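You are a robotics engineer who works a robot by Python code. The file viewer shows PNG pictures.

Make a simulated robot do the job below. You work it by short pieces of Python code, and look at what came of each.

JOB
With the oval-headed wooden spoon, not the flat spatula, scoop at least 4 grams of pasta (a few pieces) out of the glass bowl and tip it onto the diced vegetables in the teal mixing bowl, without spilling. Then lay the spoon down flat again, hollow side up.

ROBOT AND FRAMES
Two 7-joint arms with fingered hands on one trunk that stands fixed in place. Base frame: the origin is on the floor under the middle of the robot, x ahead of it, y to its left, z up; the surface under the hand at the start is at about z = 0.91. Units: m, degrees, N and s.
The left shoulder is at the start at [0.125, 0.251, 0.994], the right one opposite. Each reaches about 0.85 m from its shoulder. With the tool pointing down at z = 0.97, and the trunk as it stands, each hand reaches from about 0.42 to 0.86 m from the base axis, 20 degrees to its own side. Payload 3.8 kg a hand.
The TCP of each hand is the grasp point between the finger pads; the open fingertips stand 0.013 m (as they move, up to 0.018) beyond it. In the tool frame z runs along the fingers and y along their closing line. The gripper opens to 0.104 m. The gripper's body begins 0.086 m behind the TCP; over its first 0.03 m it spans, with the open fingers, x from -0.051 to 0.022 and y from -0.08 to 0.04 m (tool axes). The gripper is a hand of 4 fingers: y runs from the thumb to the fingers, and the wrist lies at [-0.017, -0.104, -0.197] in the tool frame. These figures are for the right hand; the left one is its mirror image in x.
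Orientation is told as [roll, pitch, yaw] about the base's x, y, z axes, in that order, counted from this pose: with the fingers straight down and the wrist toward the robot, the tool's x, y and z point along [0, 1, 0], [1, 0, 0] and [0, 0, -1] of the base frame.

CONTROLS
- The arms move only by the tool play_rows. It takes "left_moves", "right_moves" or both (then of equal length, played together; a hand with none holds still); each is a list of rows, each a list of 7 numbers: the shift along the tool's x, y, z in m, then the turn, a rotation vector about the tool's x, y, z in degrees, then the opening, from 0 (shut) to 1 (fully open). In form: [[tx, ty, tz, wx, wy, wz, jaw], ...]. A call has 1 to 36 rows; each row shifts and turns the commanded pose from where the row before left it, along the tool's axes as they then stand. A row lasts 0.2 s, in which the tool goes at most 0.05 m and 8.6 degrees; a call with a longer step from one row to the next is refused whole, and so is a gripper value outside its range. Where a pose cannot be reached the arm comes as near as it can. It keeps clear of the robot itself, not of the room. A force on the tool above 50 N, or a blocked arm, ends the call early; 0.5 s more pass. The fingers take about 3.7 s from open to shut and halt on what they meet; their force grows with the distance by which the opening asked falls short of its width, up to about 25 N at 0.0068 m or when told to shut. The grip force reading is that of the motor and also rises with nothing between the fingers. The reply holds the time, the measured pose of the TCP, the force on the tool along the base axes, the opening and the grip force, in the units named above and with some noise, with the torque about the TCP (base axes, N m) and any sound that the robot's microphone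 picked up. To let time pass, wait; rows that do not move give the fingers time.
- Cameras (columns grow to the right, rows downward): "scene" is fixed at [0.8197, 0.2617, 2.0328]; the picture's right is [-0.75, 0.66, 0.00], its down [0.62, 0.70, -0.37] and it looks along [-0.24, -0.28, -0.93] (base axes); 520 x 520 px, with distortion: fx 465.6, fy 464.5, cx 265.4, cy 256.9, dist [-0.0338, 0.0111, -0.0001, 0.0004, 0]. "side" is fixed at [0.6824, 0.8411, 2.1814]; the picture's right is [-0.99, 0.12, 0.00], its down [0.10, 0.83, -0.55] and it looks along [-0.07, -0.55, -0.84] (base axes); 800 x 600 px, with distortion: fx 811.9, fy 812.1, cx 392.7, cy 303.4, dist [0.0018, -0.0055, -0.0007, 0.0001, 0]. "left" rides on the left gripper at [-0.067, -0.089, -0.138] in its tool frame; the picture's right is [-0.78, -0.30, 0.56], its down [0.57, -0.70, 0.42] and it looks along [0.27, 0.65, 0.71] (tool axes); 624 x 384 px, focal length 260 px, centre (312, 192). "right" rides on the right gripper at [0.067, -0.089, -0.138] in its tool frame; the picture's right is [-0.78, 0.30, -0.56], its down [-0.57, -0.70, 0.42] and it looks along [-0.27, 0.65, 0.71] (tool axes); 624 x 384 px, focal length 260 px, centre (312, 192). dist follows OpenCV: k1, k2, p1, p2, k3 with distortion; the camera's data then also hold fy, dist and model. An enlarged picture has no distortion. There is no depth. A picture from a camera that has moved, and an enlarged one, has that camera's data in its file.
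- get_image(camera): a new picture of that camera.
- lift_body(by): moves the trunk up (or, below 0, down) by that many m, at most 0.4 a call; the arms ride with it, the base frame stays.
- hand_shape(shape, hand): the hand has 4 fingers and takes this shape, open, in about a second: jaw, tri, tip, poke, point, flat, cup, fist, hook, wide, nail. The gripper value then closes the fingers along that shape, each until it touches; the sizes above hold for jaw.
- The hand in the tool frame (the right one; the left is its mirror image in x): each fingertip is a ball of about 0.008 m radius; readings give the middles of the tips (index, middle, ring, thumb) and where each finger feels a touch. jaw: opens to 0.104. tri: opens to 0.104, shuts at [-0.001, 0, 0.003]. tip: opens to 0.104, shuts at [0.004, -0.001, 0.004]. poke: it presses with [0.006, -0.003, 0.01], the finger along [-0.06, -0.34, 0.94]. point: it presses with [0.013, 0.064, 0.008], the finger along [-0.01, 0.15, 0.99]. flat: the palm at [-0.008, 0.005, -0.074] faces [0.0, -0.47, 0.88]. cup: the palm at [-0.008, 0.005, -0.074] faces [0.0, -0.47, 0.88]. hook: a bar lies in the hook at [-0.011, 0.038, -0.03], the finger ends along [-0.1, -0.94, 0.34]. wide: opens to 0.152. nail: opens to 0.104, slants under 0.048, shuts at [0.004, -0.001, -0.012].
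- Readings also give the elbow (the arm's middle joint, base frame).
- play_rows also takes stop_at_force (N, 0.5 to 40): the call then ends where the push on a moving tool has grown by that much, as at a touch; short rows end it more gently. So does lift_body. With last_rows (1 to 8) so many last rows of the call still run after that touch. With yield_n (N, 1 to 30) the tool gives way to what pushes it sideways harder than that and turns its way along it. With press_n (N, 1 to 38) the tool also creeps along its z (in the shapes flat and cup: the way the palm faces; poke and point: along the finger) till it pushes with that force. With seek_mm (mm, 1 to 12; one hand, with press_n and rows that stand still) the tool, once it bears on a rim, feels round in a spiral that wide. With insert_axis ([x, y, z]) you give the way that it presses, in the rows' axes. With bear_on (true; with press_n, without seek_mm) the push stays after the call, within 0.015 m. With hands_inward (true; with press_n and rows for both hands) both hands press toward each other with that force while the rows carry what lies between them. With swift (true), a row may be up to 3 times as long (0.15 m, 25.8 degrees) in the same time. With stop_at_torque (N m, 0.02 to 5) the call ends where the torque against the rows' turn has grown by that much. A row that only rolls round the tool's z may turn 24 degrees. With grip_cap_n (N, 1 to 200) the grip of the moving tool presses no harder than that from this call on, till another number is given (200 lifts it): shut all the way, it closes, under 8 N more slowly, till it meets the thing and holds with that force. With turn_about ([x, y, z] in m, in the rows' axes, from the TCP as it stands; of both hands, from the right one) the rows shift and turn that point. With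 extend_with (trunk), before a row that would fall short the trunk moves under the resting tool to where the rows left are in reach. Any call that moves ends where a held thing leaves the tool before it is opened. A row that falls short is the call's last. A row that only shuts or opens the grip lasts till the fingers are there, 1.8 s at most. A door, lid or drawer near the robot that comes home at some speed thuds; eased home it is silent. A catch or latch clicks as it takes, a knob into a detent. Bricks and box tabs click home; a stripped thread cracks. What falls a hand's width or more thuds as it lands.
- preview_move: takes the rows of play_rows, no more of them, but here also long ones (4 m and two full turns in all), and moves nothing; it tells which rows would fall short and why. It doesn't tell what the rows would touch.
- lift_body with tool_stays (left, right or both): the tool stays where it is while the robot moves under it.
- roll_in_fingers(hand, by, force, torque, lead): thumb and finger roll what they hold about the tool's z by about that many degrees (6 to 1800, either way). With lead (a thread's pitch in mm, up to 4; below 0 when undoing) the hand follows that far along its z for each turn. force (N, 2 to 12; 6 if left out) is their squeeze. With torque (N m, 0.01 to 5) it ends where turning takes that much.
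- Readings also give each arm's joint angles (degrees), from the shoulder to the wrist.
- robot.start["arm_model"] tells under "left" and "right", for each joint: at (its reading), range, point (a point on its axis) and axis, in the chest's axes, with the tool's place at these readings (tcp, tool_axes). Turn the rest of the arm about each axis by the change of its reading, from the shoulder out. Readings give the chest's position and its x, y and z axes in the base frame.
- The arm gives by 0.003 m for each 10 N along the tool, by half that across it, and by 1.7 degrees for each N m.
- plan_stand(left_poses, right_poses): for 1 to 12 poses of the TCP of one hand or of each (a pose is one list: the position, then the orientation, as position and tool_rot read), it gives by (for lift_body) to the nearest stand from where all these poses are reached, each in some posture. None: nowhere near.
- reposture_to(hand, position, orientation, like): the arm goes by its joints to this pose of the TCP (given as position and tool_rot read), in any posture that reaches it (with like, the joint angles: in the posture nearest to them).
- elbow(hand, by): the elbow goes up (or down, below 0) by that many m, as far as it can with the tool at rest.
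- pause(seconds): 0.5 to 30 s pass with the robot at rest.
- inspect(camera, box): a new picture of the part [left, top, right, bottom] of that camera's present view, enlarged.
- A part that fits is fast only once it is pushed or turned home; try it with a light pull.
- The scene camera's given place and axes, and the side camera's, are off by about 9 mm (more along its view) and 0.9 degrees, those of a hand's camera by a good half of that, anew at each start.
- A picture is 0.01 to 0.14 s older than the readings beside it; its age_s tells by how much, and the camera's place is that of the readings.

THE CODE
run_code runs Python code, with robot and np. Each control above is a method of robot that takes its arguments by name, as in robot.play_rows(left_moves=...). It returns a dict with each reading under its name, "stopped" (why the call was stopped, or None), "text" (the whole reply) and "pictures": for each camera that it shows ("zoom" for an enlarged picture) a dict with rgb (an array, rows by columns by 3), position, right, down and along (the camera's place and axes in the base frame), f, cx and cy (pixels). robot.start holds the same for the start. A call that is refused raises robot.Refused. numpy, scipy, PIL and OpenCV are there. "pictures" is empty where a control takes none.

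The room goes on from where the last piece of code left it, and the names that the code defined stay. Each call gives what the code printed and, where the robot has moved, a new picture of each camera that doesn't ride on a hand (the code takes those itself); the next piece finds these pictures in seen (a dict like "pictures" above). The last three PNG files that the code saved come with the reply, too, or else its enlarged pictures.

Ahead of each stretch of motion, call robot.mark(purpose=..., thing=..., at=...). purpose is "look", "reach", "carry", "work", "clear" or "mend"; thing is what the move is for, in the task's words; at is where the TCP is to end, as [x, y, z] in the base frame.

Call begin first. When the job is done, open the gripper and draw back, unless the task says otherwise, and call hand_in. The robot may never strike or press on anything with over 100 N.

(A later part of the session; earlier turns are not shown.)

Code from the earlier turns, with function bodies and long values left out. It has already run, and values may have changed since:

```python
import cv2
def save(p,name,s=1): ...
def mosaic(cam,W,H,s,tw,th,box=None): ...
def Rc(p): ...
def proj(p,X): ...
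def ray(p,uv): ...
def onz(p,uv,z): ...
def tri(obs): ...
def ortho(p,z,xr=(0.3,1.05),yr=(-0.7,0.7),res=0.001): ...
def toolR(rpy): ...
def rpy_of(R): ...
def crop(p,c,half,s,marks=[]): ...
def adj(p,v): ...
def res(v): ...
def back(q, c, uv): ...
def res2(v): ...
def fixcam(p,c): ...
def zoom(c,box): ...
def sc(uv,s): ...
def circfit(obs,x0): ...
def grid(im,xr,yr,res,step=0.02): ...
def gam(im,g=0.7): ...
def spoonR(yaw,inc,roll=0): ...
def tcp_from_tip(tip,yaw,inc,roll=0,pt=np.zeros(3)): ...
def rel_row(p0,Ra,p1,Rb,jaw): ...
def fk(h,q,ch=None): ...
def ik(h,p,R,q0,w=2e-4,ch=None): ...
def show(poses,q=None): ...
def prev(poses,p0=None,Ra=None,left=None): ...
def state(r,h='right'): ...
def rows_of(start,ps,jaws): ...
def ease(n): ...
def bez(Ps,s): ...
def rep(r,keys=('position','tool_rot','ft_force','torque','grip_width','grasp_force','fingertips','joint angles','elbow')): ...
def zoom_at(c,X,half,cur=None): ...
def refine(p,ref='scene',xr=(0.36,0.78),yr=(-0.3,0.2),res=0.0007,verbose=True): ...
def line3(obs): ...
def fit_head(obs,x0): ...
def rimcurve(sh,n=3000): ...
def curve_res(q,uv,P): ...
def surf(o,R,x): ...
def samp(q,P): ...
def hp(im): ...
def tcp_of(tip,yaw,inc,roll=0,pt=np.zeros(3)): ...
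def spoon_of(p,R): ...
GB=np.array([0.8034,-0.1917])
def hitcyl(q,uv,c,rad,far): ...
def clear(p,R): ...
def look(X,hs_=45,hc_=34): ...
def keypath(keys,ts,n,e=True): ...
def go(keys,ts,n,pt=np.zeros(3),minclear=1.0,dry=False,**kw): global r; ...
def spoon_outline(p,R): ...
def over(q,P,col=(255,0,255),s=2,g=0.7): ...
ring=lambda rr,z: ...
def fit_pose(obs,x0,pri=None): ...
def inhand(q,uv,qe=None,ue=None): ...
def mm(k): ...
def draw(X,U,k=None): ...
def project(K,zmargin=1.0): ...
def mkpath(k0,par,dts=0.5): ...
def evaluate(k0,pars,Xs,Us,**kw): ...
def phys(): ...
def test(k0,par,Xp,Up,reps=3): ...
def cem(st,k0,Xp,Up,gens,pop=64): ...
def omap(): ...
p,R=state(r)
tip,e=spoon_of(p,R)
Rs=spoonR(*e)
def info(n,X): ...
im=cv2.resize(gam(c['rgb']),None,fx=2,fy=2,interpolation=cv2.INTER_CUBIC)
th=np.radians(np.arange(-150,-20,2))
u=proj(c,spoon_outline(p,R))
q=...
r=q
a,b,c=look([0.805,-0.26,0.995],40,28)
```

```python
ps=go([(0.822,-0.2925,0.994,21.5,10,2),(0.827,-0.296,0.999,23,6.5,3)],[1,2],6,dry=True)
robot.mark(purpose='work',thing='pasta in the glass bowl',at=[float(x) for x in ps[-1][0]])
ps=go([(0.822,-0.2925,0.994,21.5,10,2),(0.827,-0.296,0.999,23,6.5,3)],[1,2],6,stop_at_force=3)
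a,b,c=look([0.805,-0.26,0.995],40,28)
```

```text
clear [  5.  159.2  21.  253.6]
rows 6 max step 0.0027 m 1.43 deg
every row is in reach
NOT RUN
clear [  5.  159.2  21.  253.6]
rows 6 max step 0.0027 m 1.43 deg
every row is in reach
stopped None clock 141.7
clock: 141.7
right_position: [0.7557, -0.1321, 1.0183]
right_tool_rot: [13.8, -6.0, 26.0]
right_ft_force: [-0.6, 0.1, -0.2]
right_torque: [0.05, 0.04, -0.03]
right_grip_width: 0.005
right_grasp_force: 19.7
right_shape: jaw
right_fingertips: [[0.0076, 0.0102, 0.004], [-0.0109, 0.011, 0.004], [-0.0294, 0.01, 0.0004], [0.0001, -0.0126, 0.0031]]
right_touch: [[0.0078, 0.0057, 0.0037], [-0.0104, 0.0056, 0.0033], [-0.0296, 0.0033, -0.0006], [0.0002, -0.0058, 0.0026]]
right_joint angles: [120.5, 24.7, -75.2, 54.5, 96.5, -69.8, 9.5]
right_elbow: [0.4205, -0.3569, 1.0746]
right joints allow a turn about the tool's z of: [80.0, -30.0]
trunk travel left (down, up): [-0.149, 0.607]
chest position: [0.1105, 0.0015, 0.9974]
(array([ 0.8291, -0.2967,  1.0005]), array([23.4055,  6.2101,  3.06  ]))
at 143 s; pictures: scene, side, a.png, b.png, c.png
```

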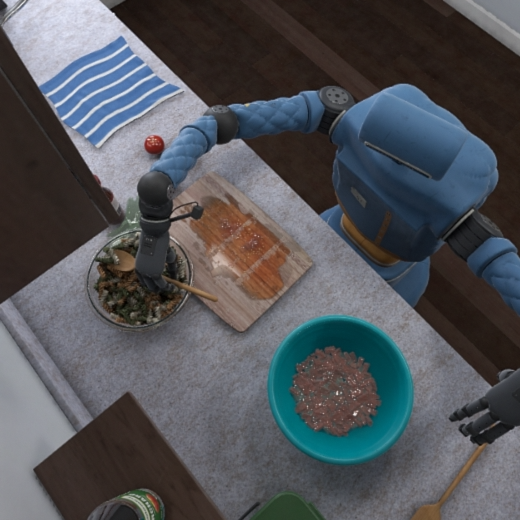

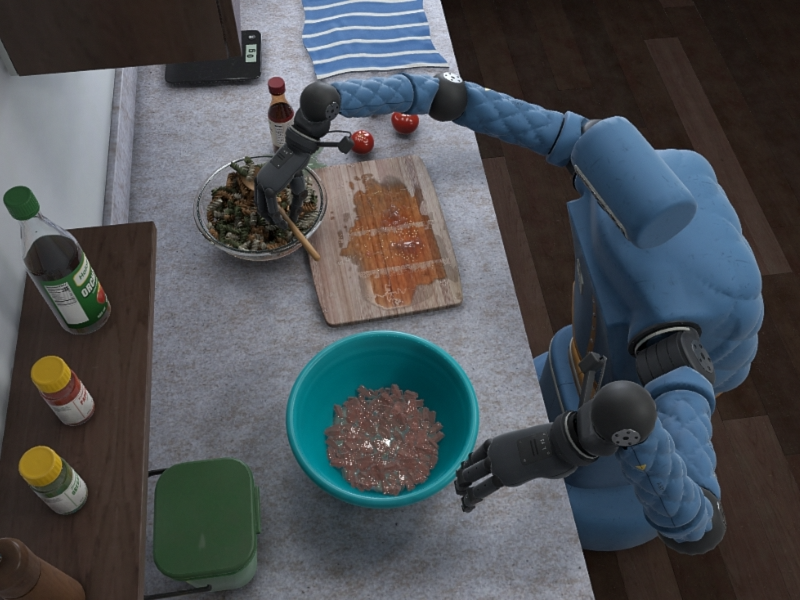

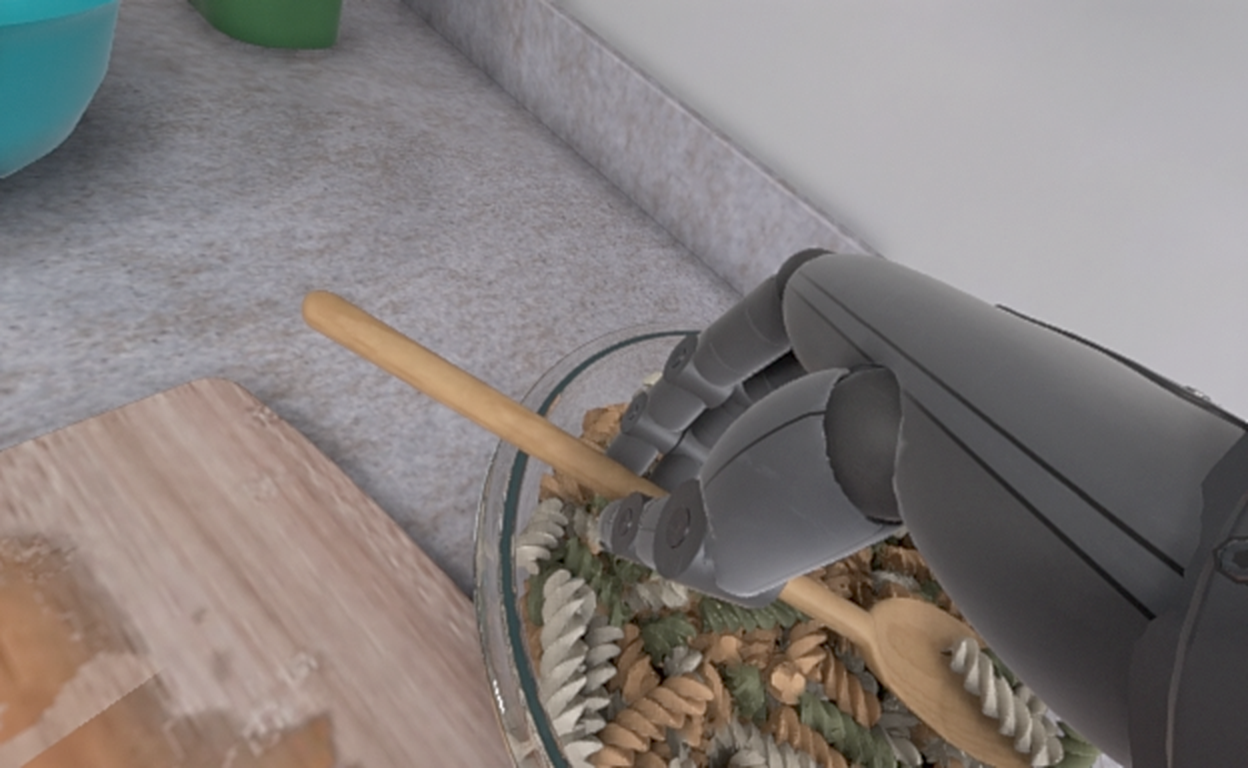

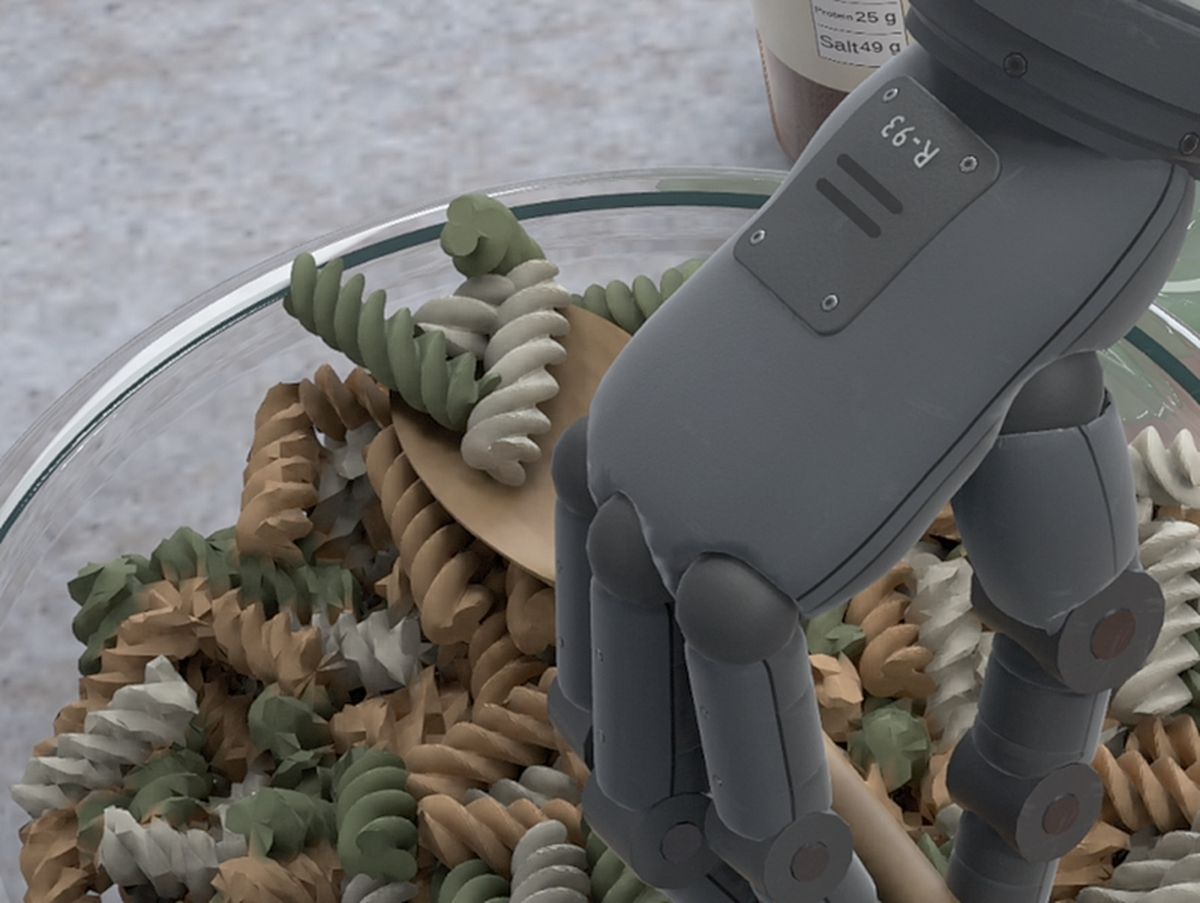

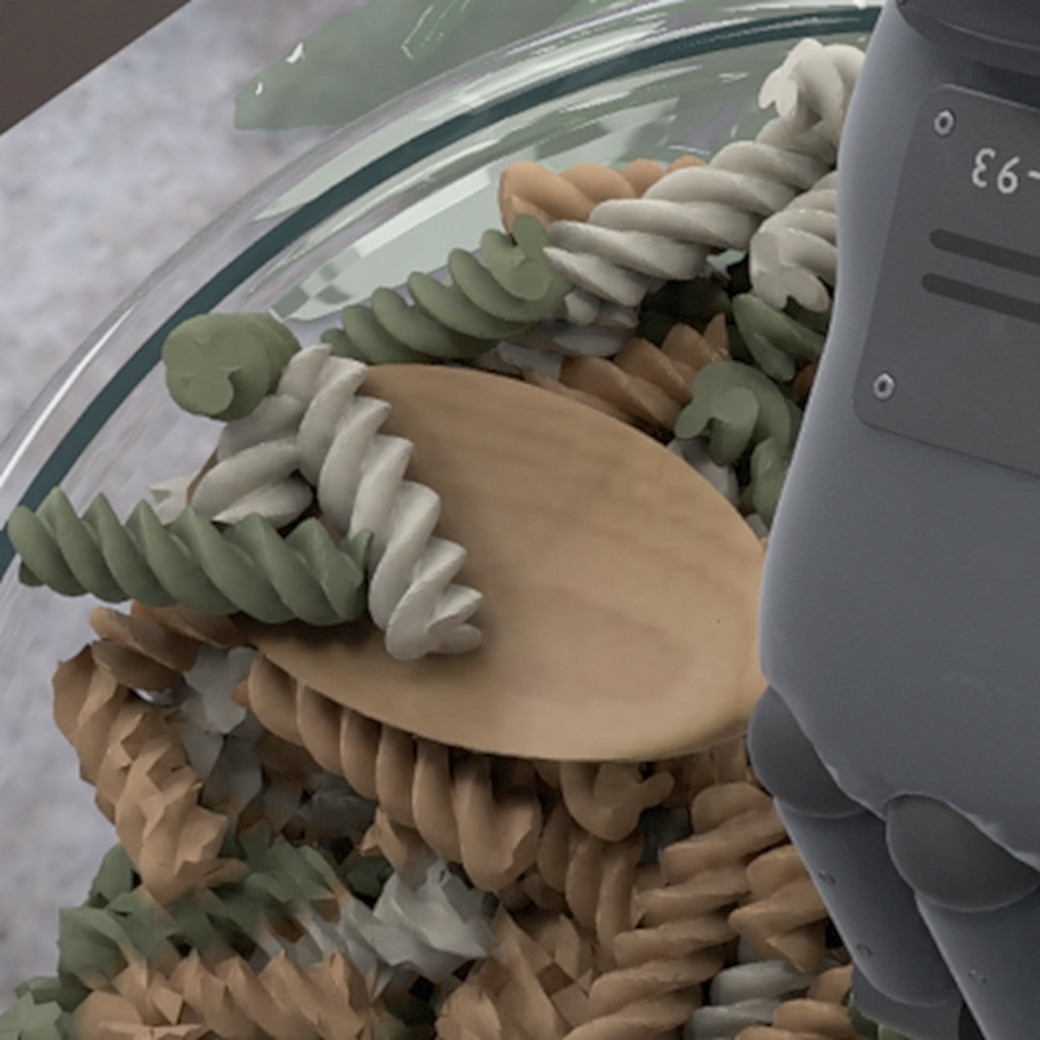

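```python
p,R=state(r); tip,e=spoon_of(p,R); Rs=spoonR(*e)
for n,ub,uc in [('g2 far',(292,283),(18,550)),('g2 far lobe',(302,262),(22,520)),('g2 near lobe',(494,378),(366,537)),('gs top',(465,222),(205,368)),('w1 a',(503,460),(430,630)),('w1 b',(535,268),(322,360)),('w2',(425,312),(200,497))]:
    X,er=tri([(b,sc(ub,1.5)),(c,sc(uc,2))]); info(n+str(er),X)
b2=zoom_at('side',[0.826,-0.285,1.005],18); save(gam(b2['rgb']),'b.png',1.5)
c2=zoom_at('scene',[0.826,-0.285,1.005],16); save(gam(c2['rgb']),'c.png',2)
a2=zoom('right',[420,270,605,384]); save(gam(a2['rgb']),'a.png',2)
```

```text
g2 far[0.1, 0.1] [ 0.8564 -0.2924  1.0122] r=113.8 spoon [27.4 -5.7 10.9]
g2 far lobe[0.2, 0.2] [ 0.8538 -0.2932  1.0164] r=113.3 spoon [25.  -4.9 15.2]
g2 near lobe[0.0, 0.0] [ 0.8224 -0.2647  1.0134] r=75.4 spoon [ 7.  33.2  9. ]
gs top[0.1, 0.1] [ 0.8248 -0.291   1.0247] r=101.5 spoon [-0.5  9.5 23.3]
w1 a[0.5, 0.5] [ 0.8229 -0.2536  1.0046] r=65.0 spoon [11.4 42.1 -1.1]
w1 b[0.6, 0.6] [ 0.8135 -0.2863  1.017 ] r=95.1 spoon [-9.3 17.4 15.2]
w2[0.5, 0.5] [ 0.8346 -0.2851  1.0095] r=98.5 spoon [10.1  9.3  7.5]
at 147 s; pictures: b.png, c.png, a.png
```

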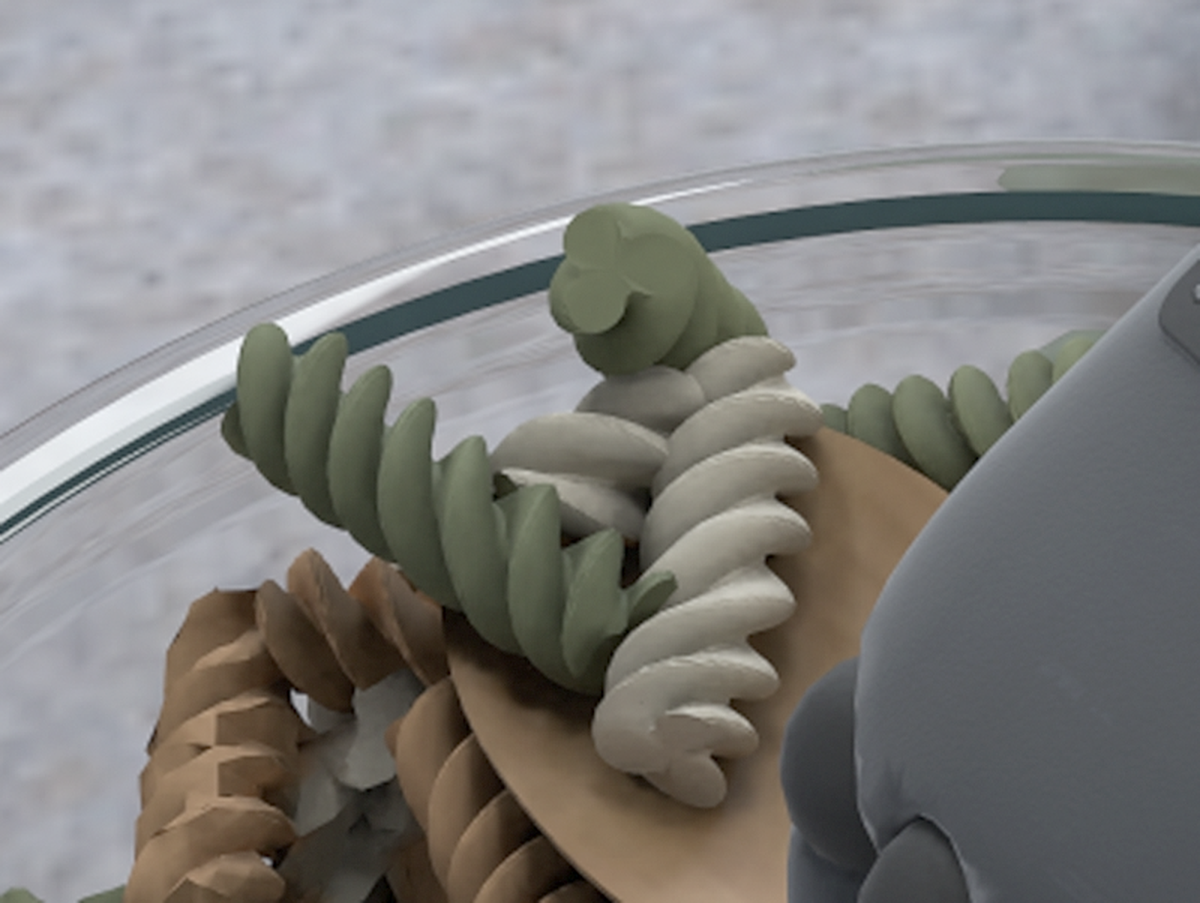

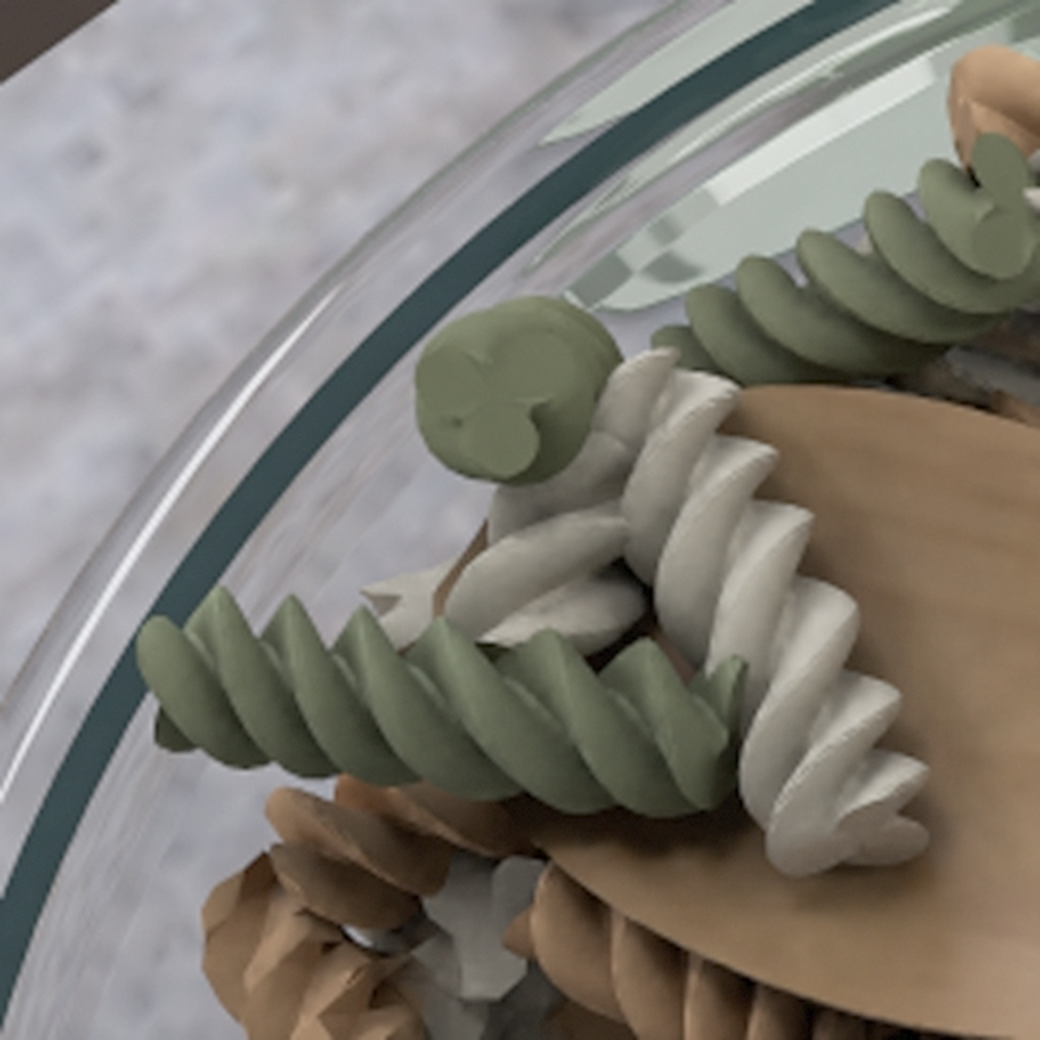

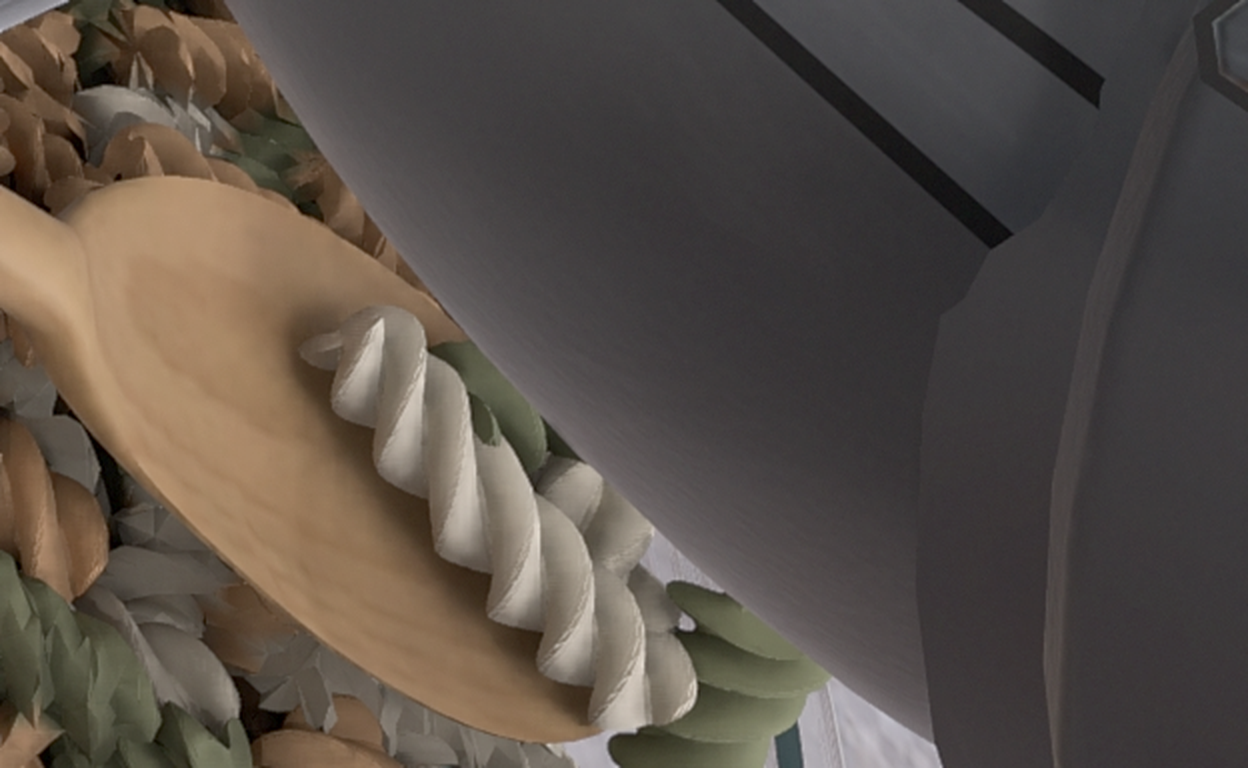

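```python
K=[(0.825,-0.288,1.006,24,5,9),(0.817,-0.272,1.022,25.5,1.5,14),(0.808,-0.245,1.052,28,-6,15)]
ps=go(K,[1,2,3.2],16,dry=True)
robot.mark(purpose='carry',thing='pasta on the wooden spoon',at=[float(x) for x in ps[-1][0]])
ps=go(K,[1,2,3.2],16)
a,b,c=look([0.80,-0.24,1.02],45,32)
```

```text
clear [  5.4 117.5   0.2 204.8]
rows 16 max step 0.0054 m 1.73 deg
every row is in reach
NOT RUN
clear [  5.4 117.5   0.2 204.8]
rows 16 max step 0.0054 m 1.73 deg
every row is in reach
NOT RUN
at 152 s; pictures: scene, side, a.png, b.png, c.png
```

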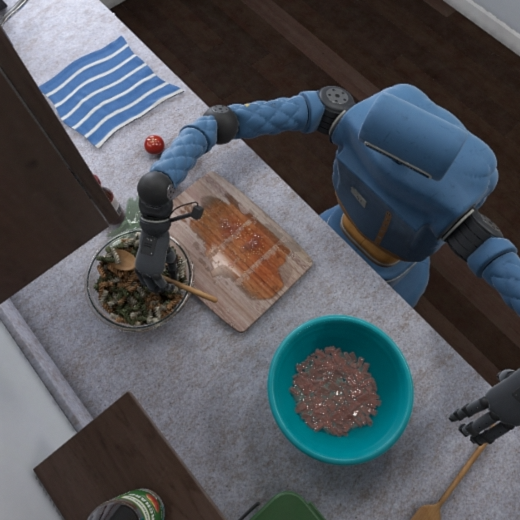

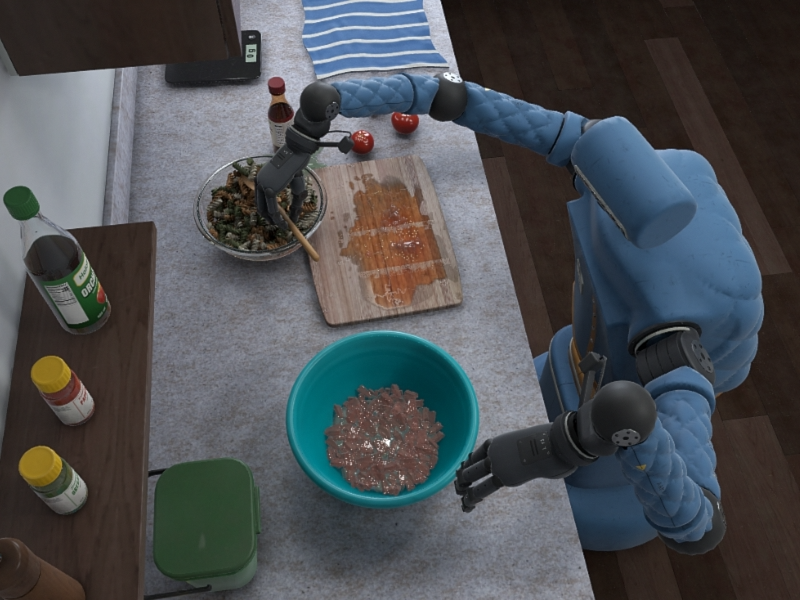

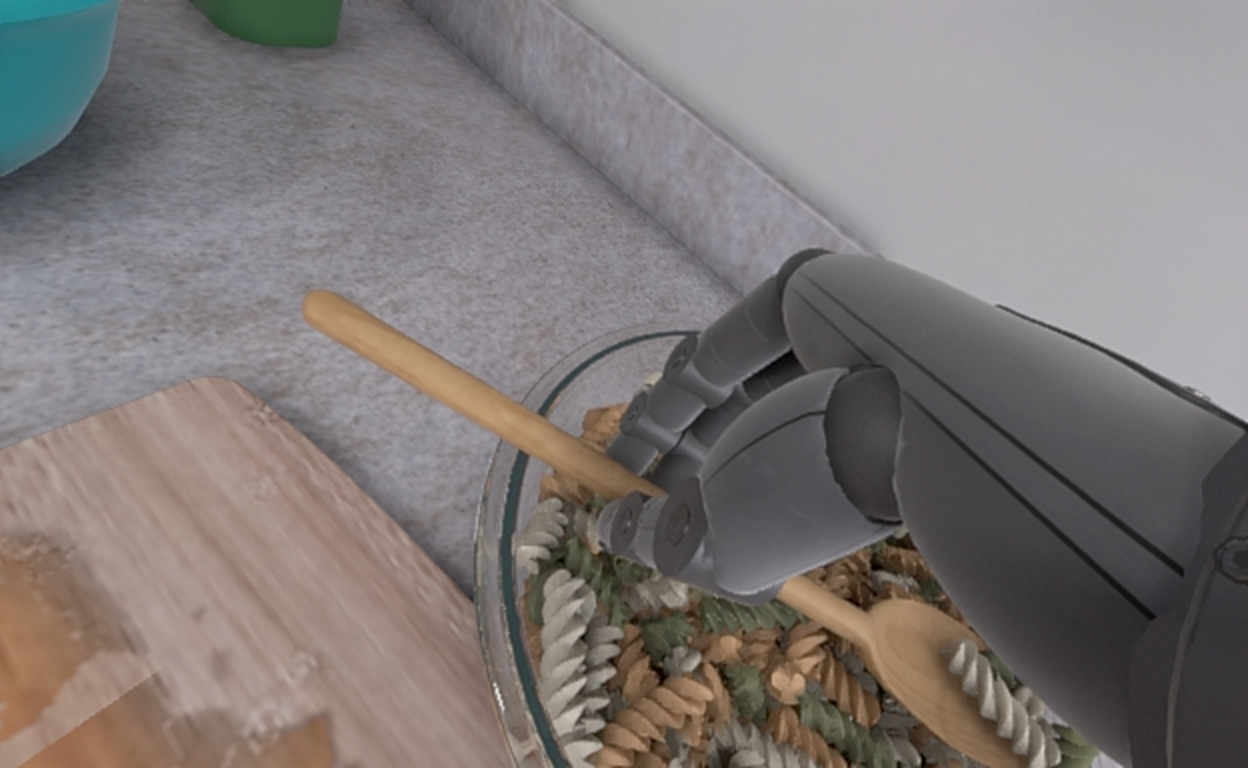

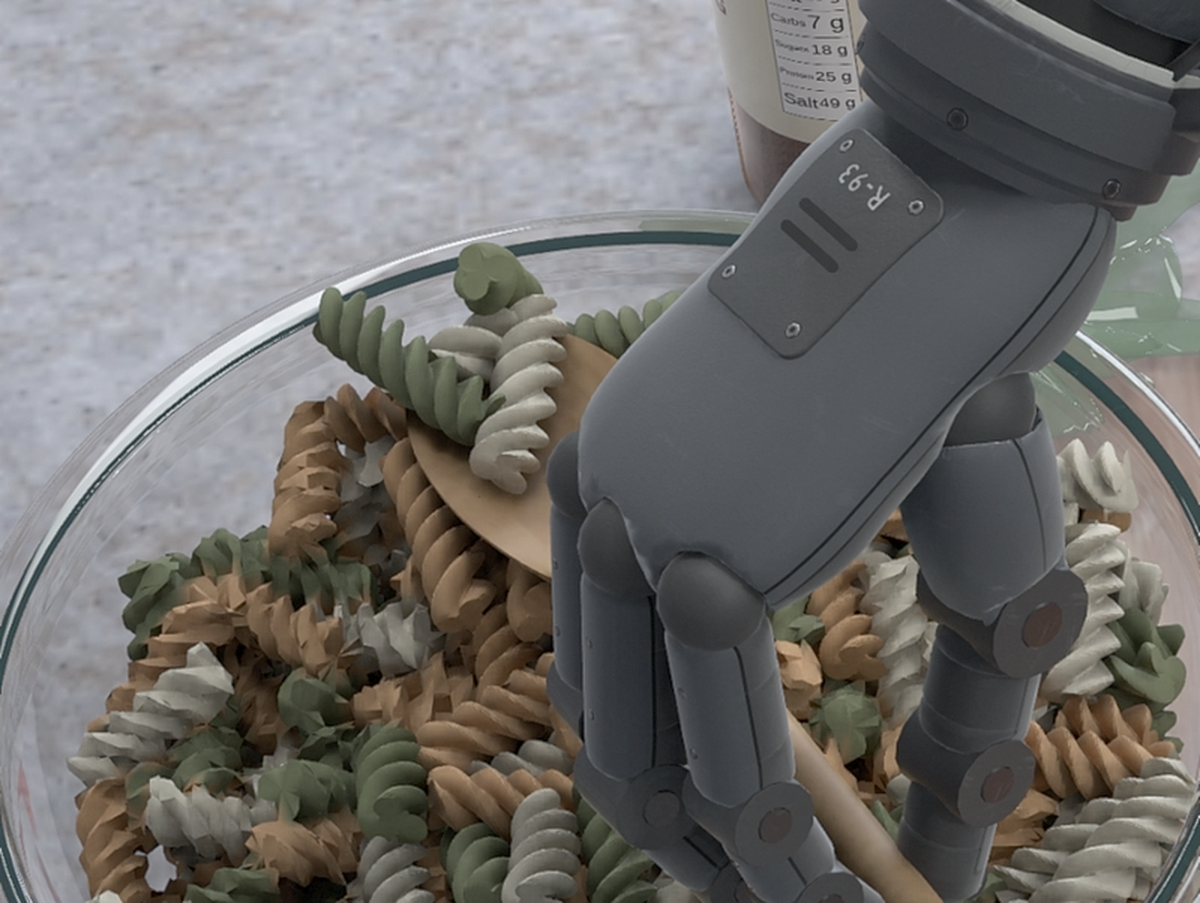

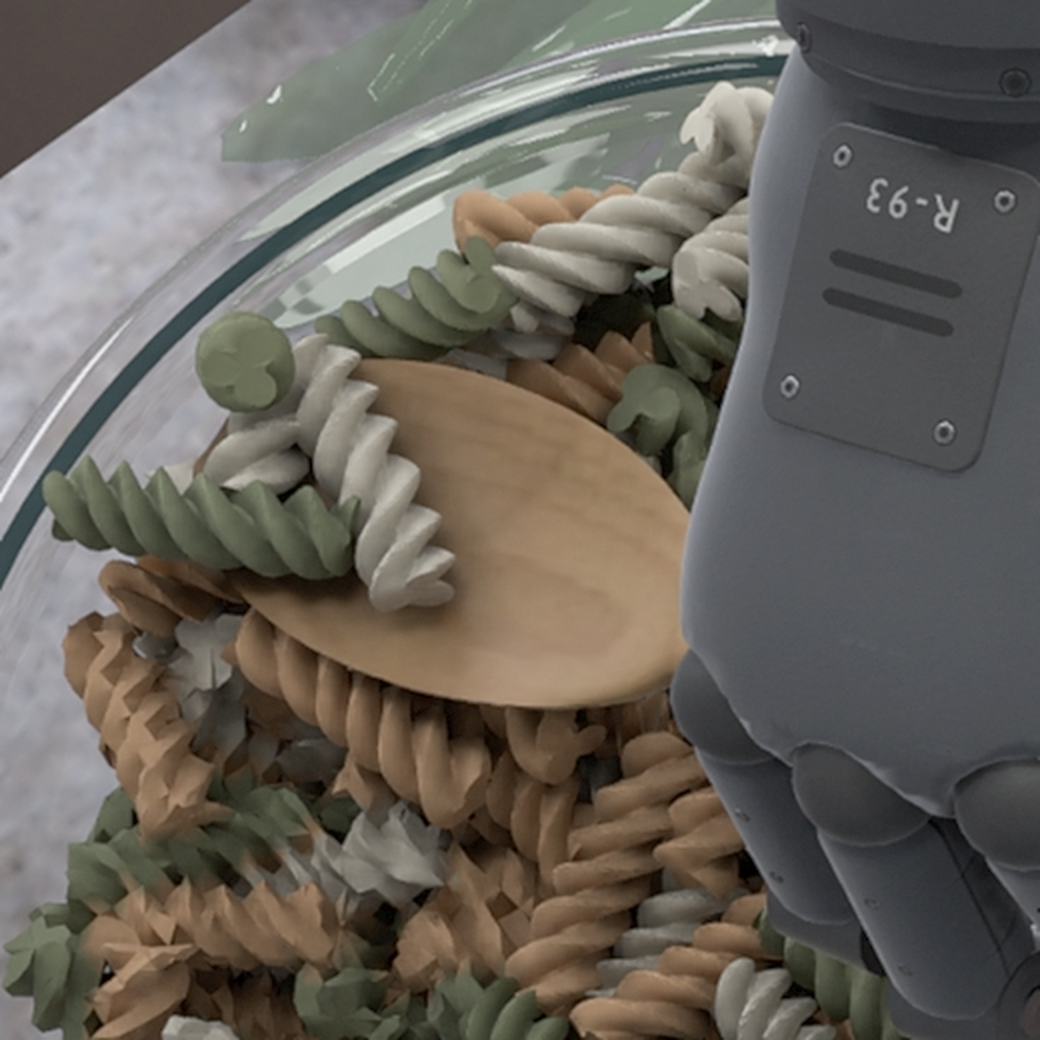

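```python
K=[(0.825,-0.288,1.005,24,5.5,9),(0.818,-0.274,1.024,25,2,14),(0.810,-0.256,1.058,27,-6,15)]
ps=go(K,[1,2,3.2],16,dry=True)
robot.mark(purpose='carry',thing='pasta on the wooden spoon',at=[float(x) for x in ps[-1][0]])
ps=go(K,[1,2,3.2],16,minclear=4)
a,b,c=look([0.80,-0.24,1.02],45,32)
```

```text
clear [  5.5 126.8   6.1 216.2]
rows 16 max step 0.0050 m 1.72 deg
every row is in reach
NOT RUN
clear [  5.5 126.8   6.1 216.2]
rows 16 max step 0.0050 m 1.72 deg
every row is in reach
stopped None clock 159.0
clock: 159.0
right_position: [0.7277, -0.0961, 1.0353]
right_tool_rot: [0.8, -17.0, 31.9]
right_ft_force: [-0.3, 0.9, -1.0]
right_torque: [0.05, 0.01, -0.02]
right_grip_width: 0.0046
right_grasp_force: 20.0
right_shape: jaw
right_fingertips: [[0.0076, 0.0102, 0.004], [-0.0114, 0.0104, 0.0041], [-0.0299, 0.009, 0.0016], [0.0001, -0.0126, 0.0031]]
right_touch: [[0.008, 0.0058, 0.0042], [-0.0107, 0.0046, 0.0037], [-0.0301, 0.0029, -0.0004], [-0.0002, -0.0072, 0.0033]]
right_joint angles: [122.9, 30.9, -79.1, 78.5, 83.6, -60.0, 20.6]
right_elbow: [0.4029, -0.392, 1.0839]
right joints allow a turn about the tool's z of: [110.0, -60.0]
trunk travel left (down, up): [-0.149, 0.607]
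chest position: [0.1101, 0.0011, 0.9978]
(array([ 0.81  , -0.2561,  1.0558]), array([26.7315, -5.8191, 14.8287]))
at 159 s; pictures: scene, side, a.png, b.png, c.png
```

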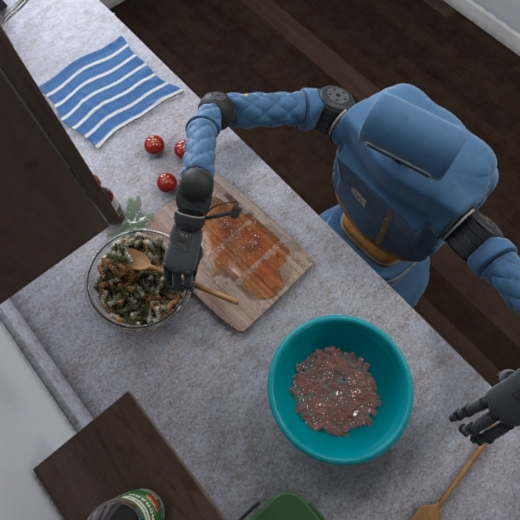

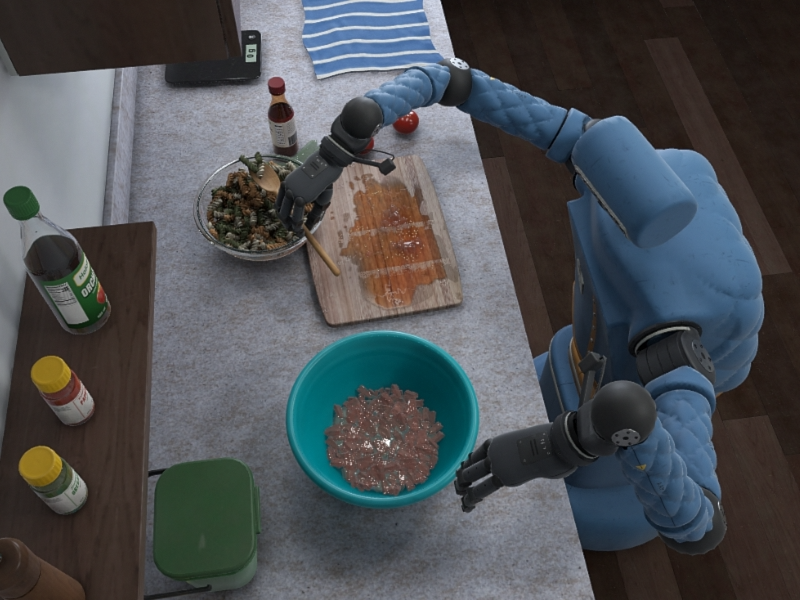

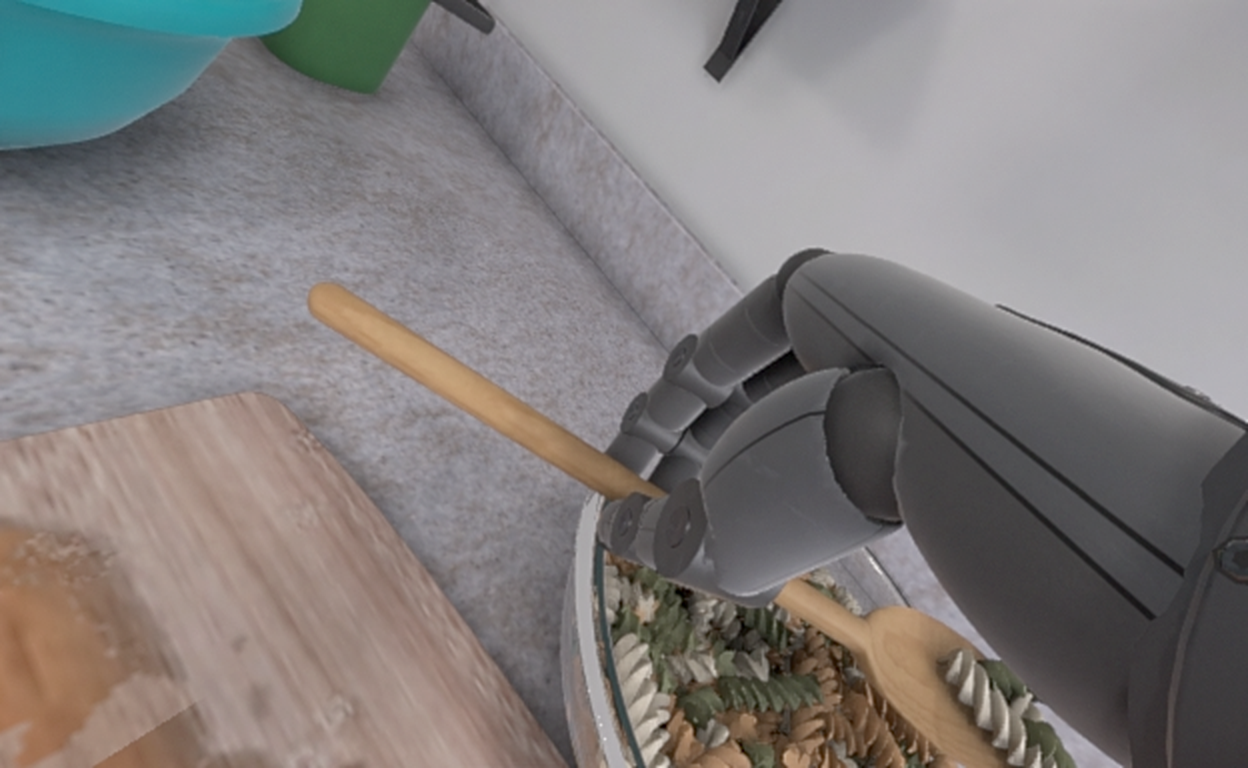

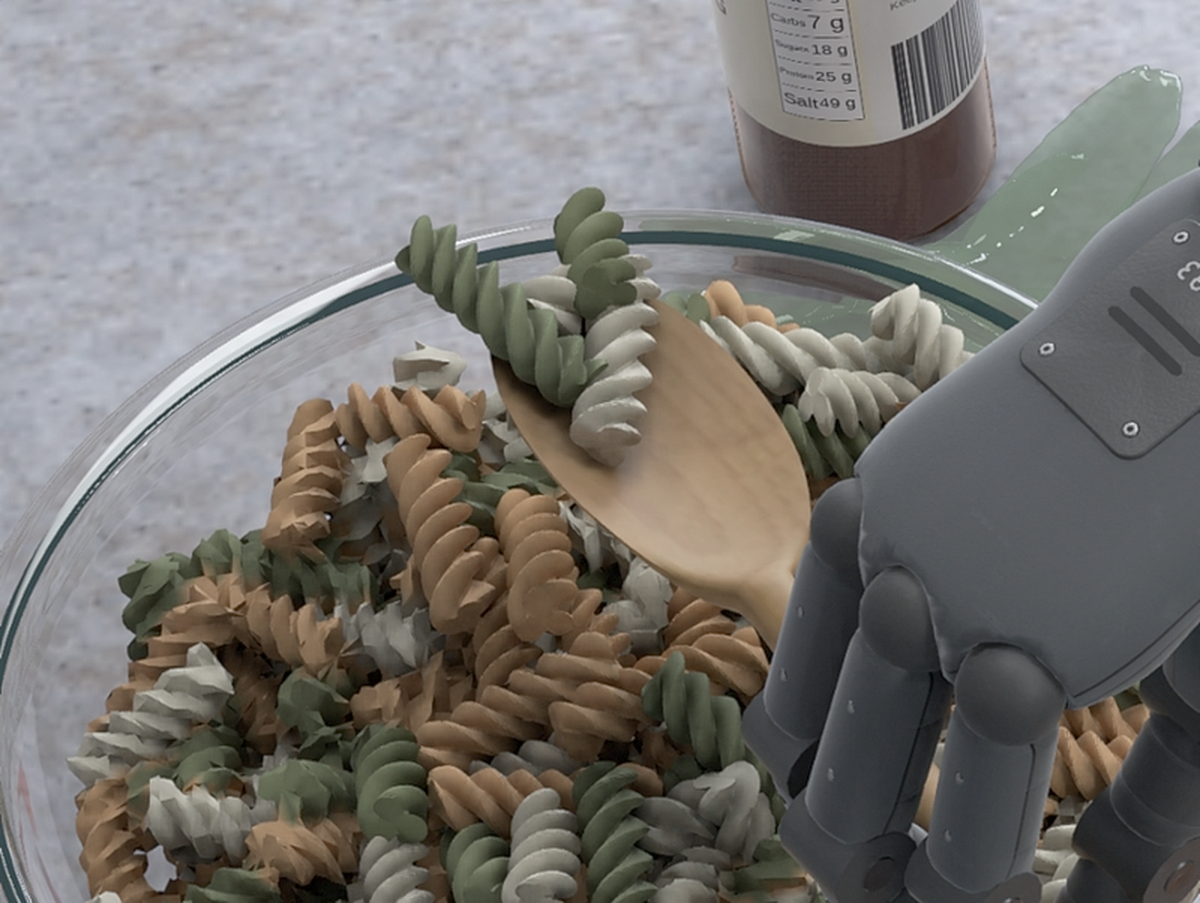

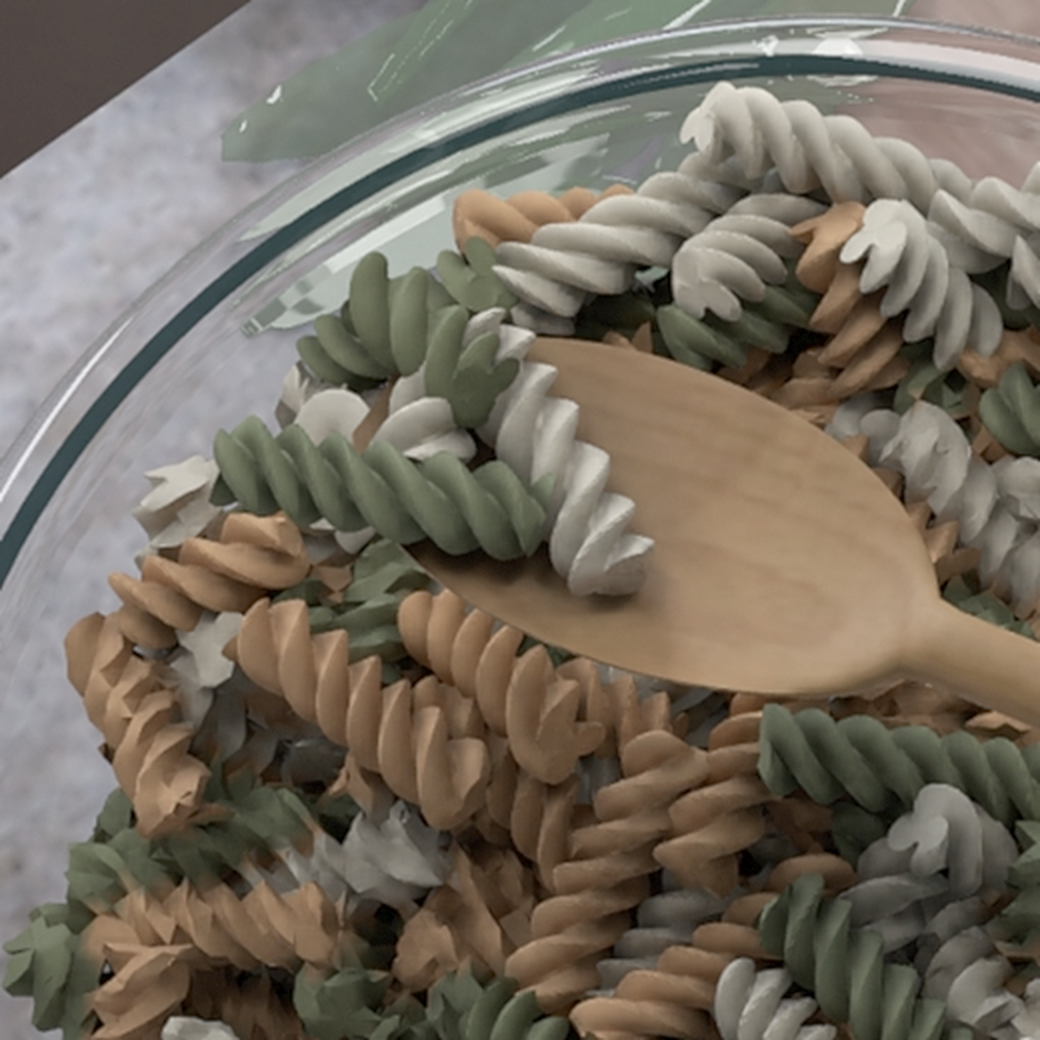

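```python
p,R=state(r); tip,e=spoon_of(p,R); Rs=spoonR(*e)
X=tip+Rs@np.array([0,0.02,0.005])
b2=zoom_at('side',X,20); save(gam(b2['rgb']),'b.png',1.5)
c2=zoom_at('scene',X,18); save(gam(c2['rgb']),'c.png',2)
l2=zoom_at('left',X,14); save(gam(l2['rgb']),'a.png',2)
```

```text
at 159 s; pictures: b.png, c.png, a.png
```

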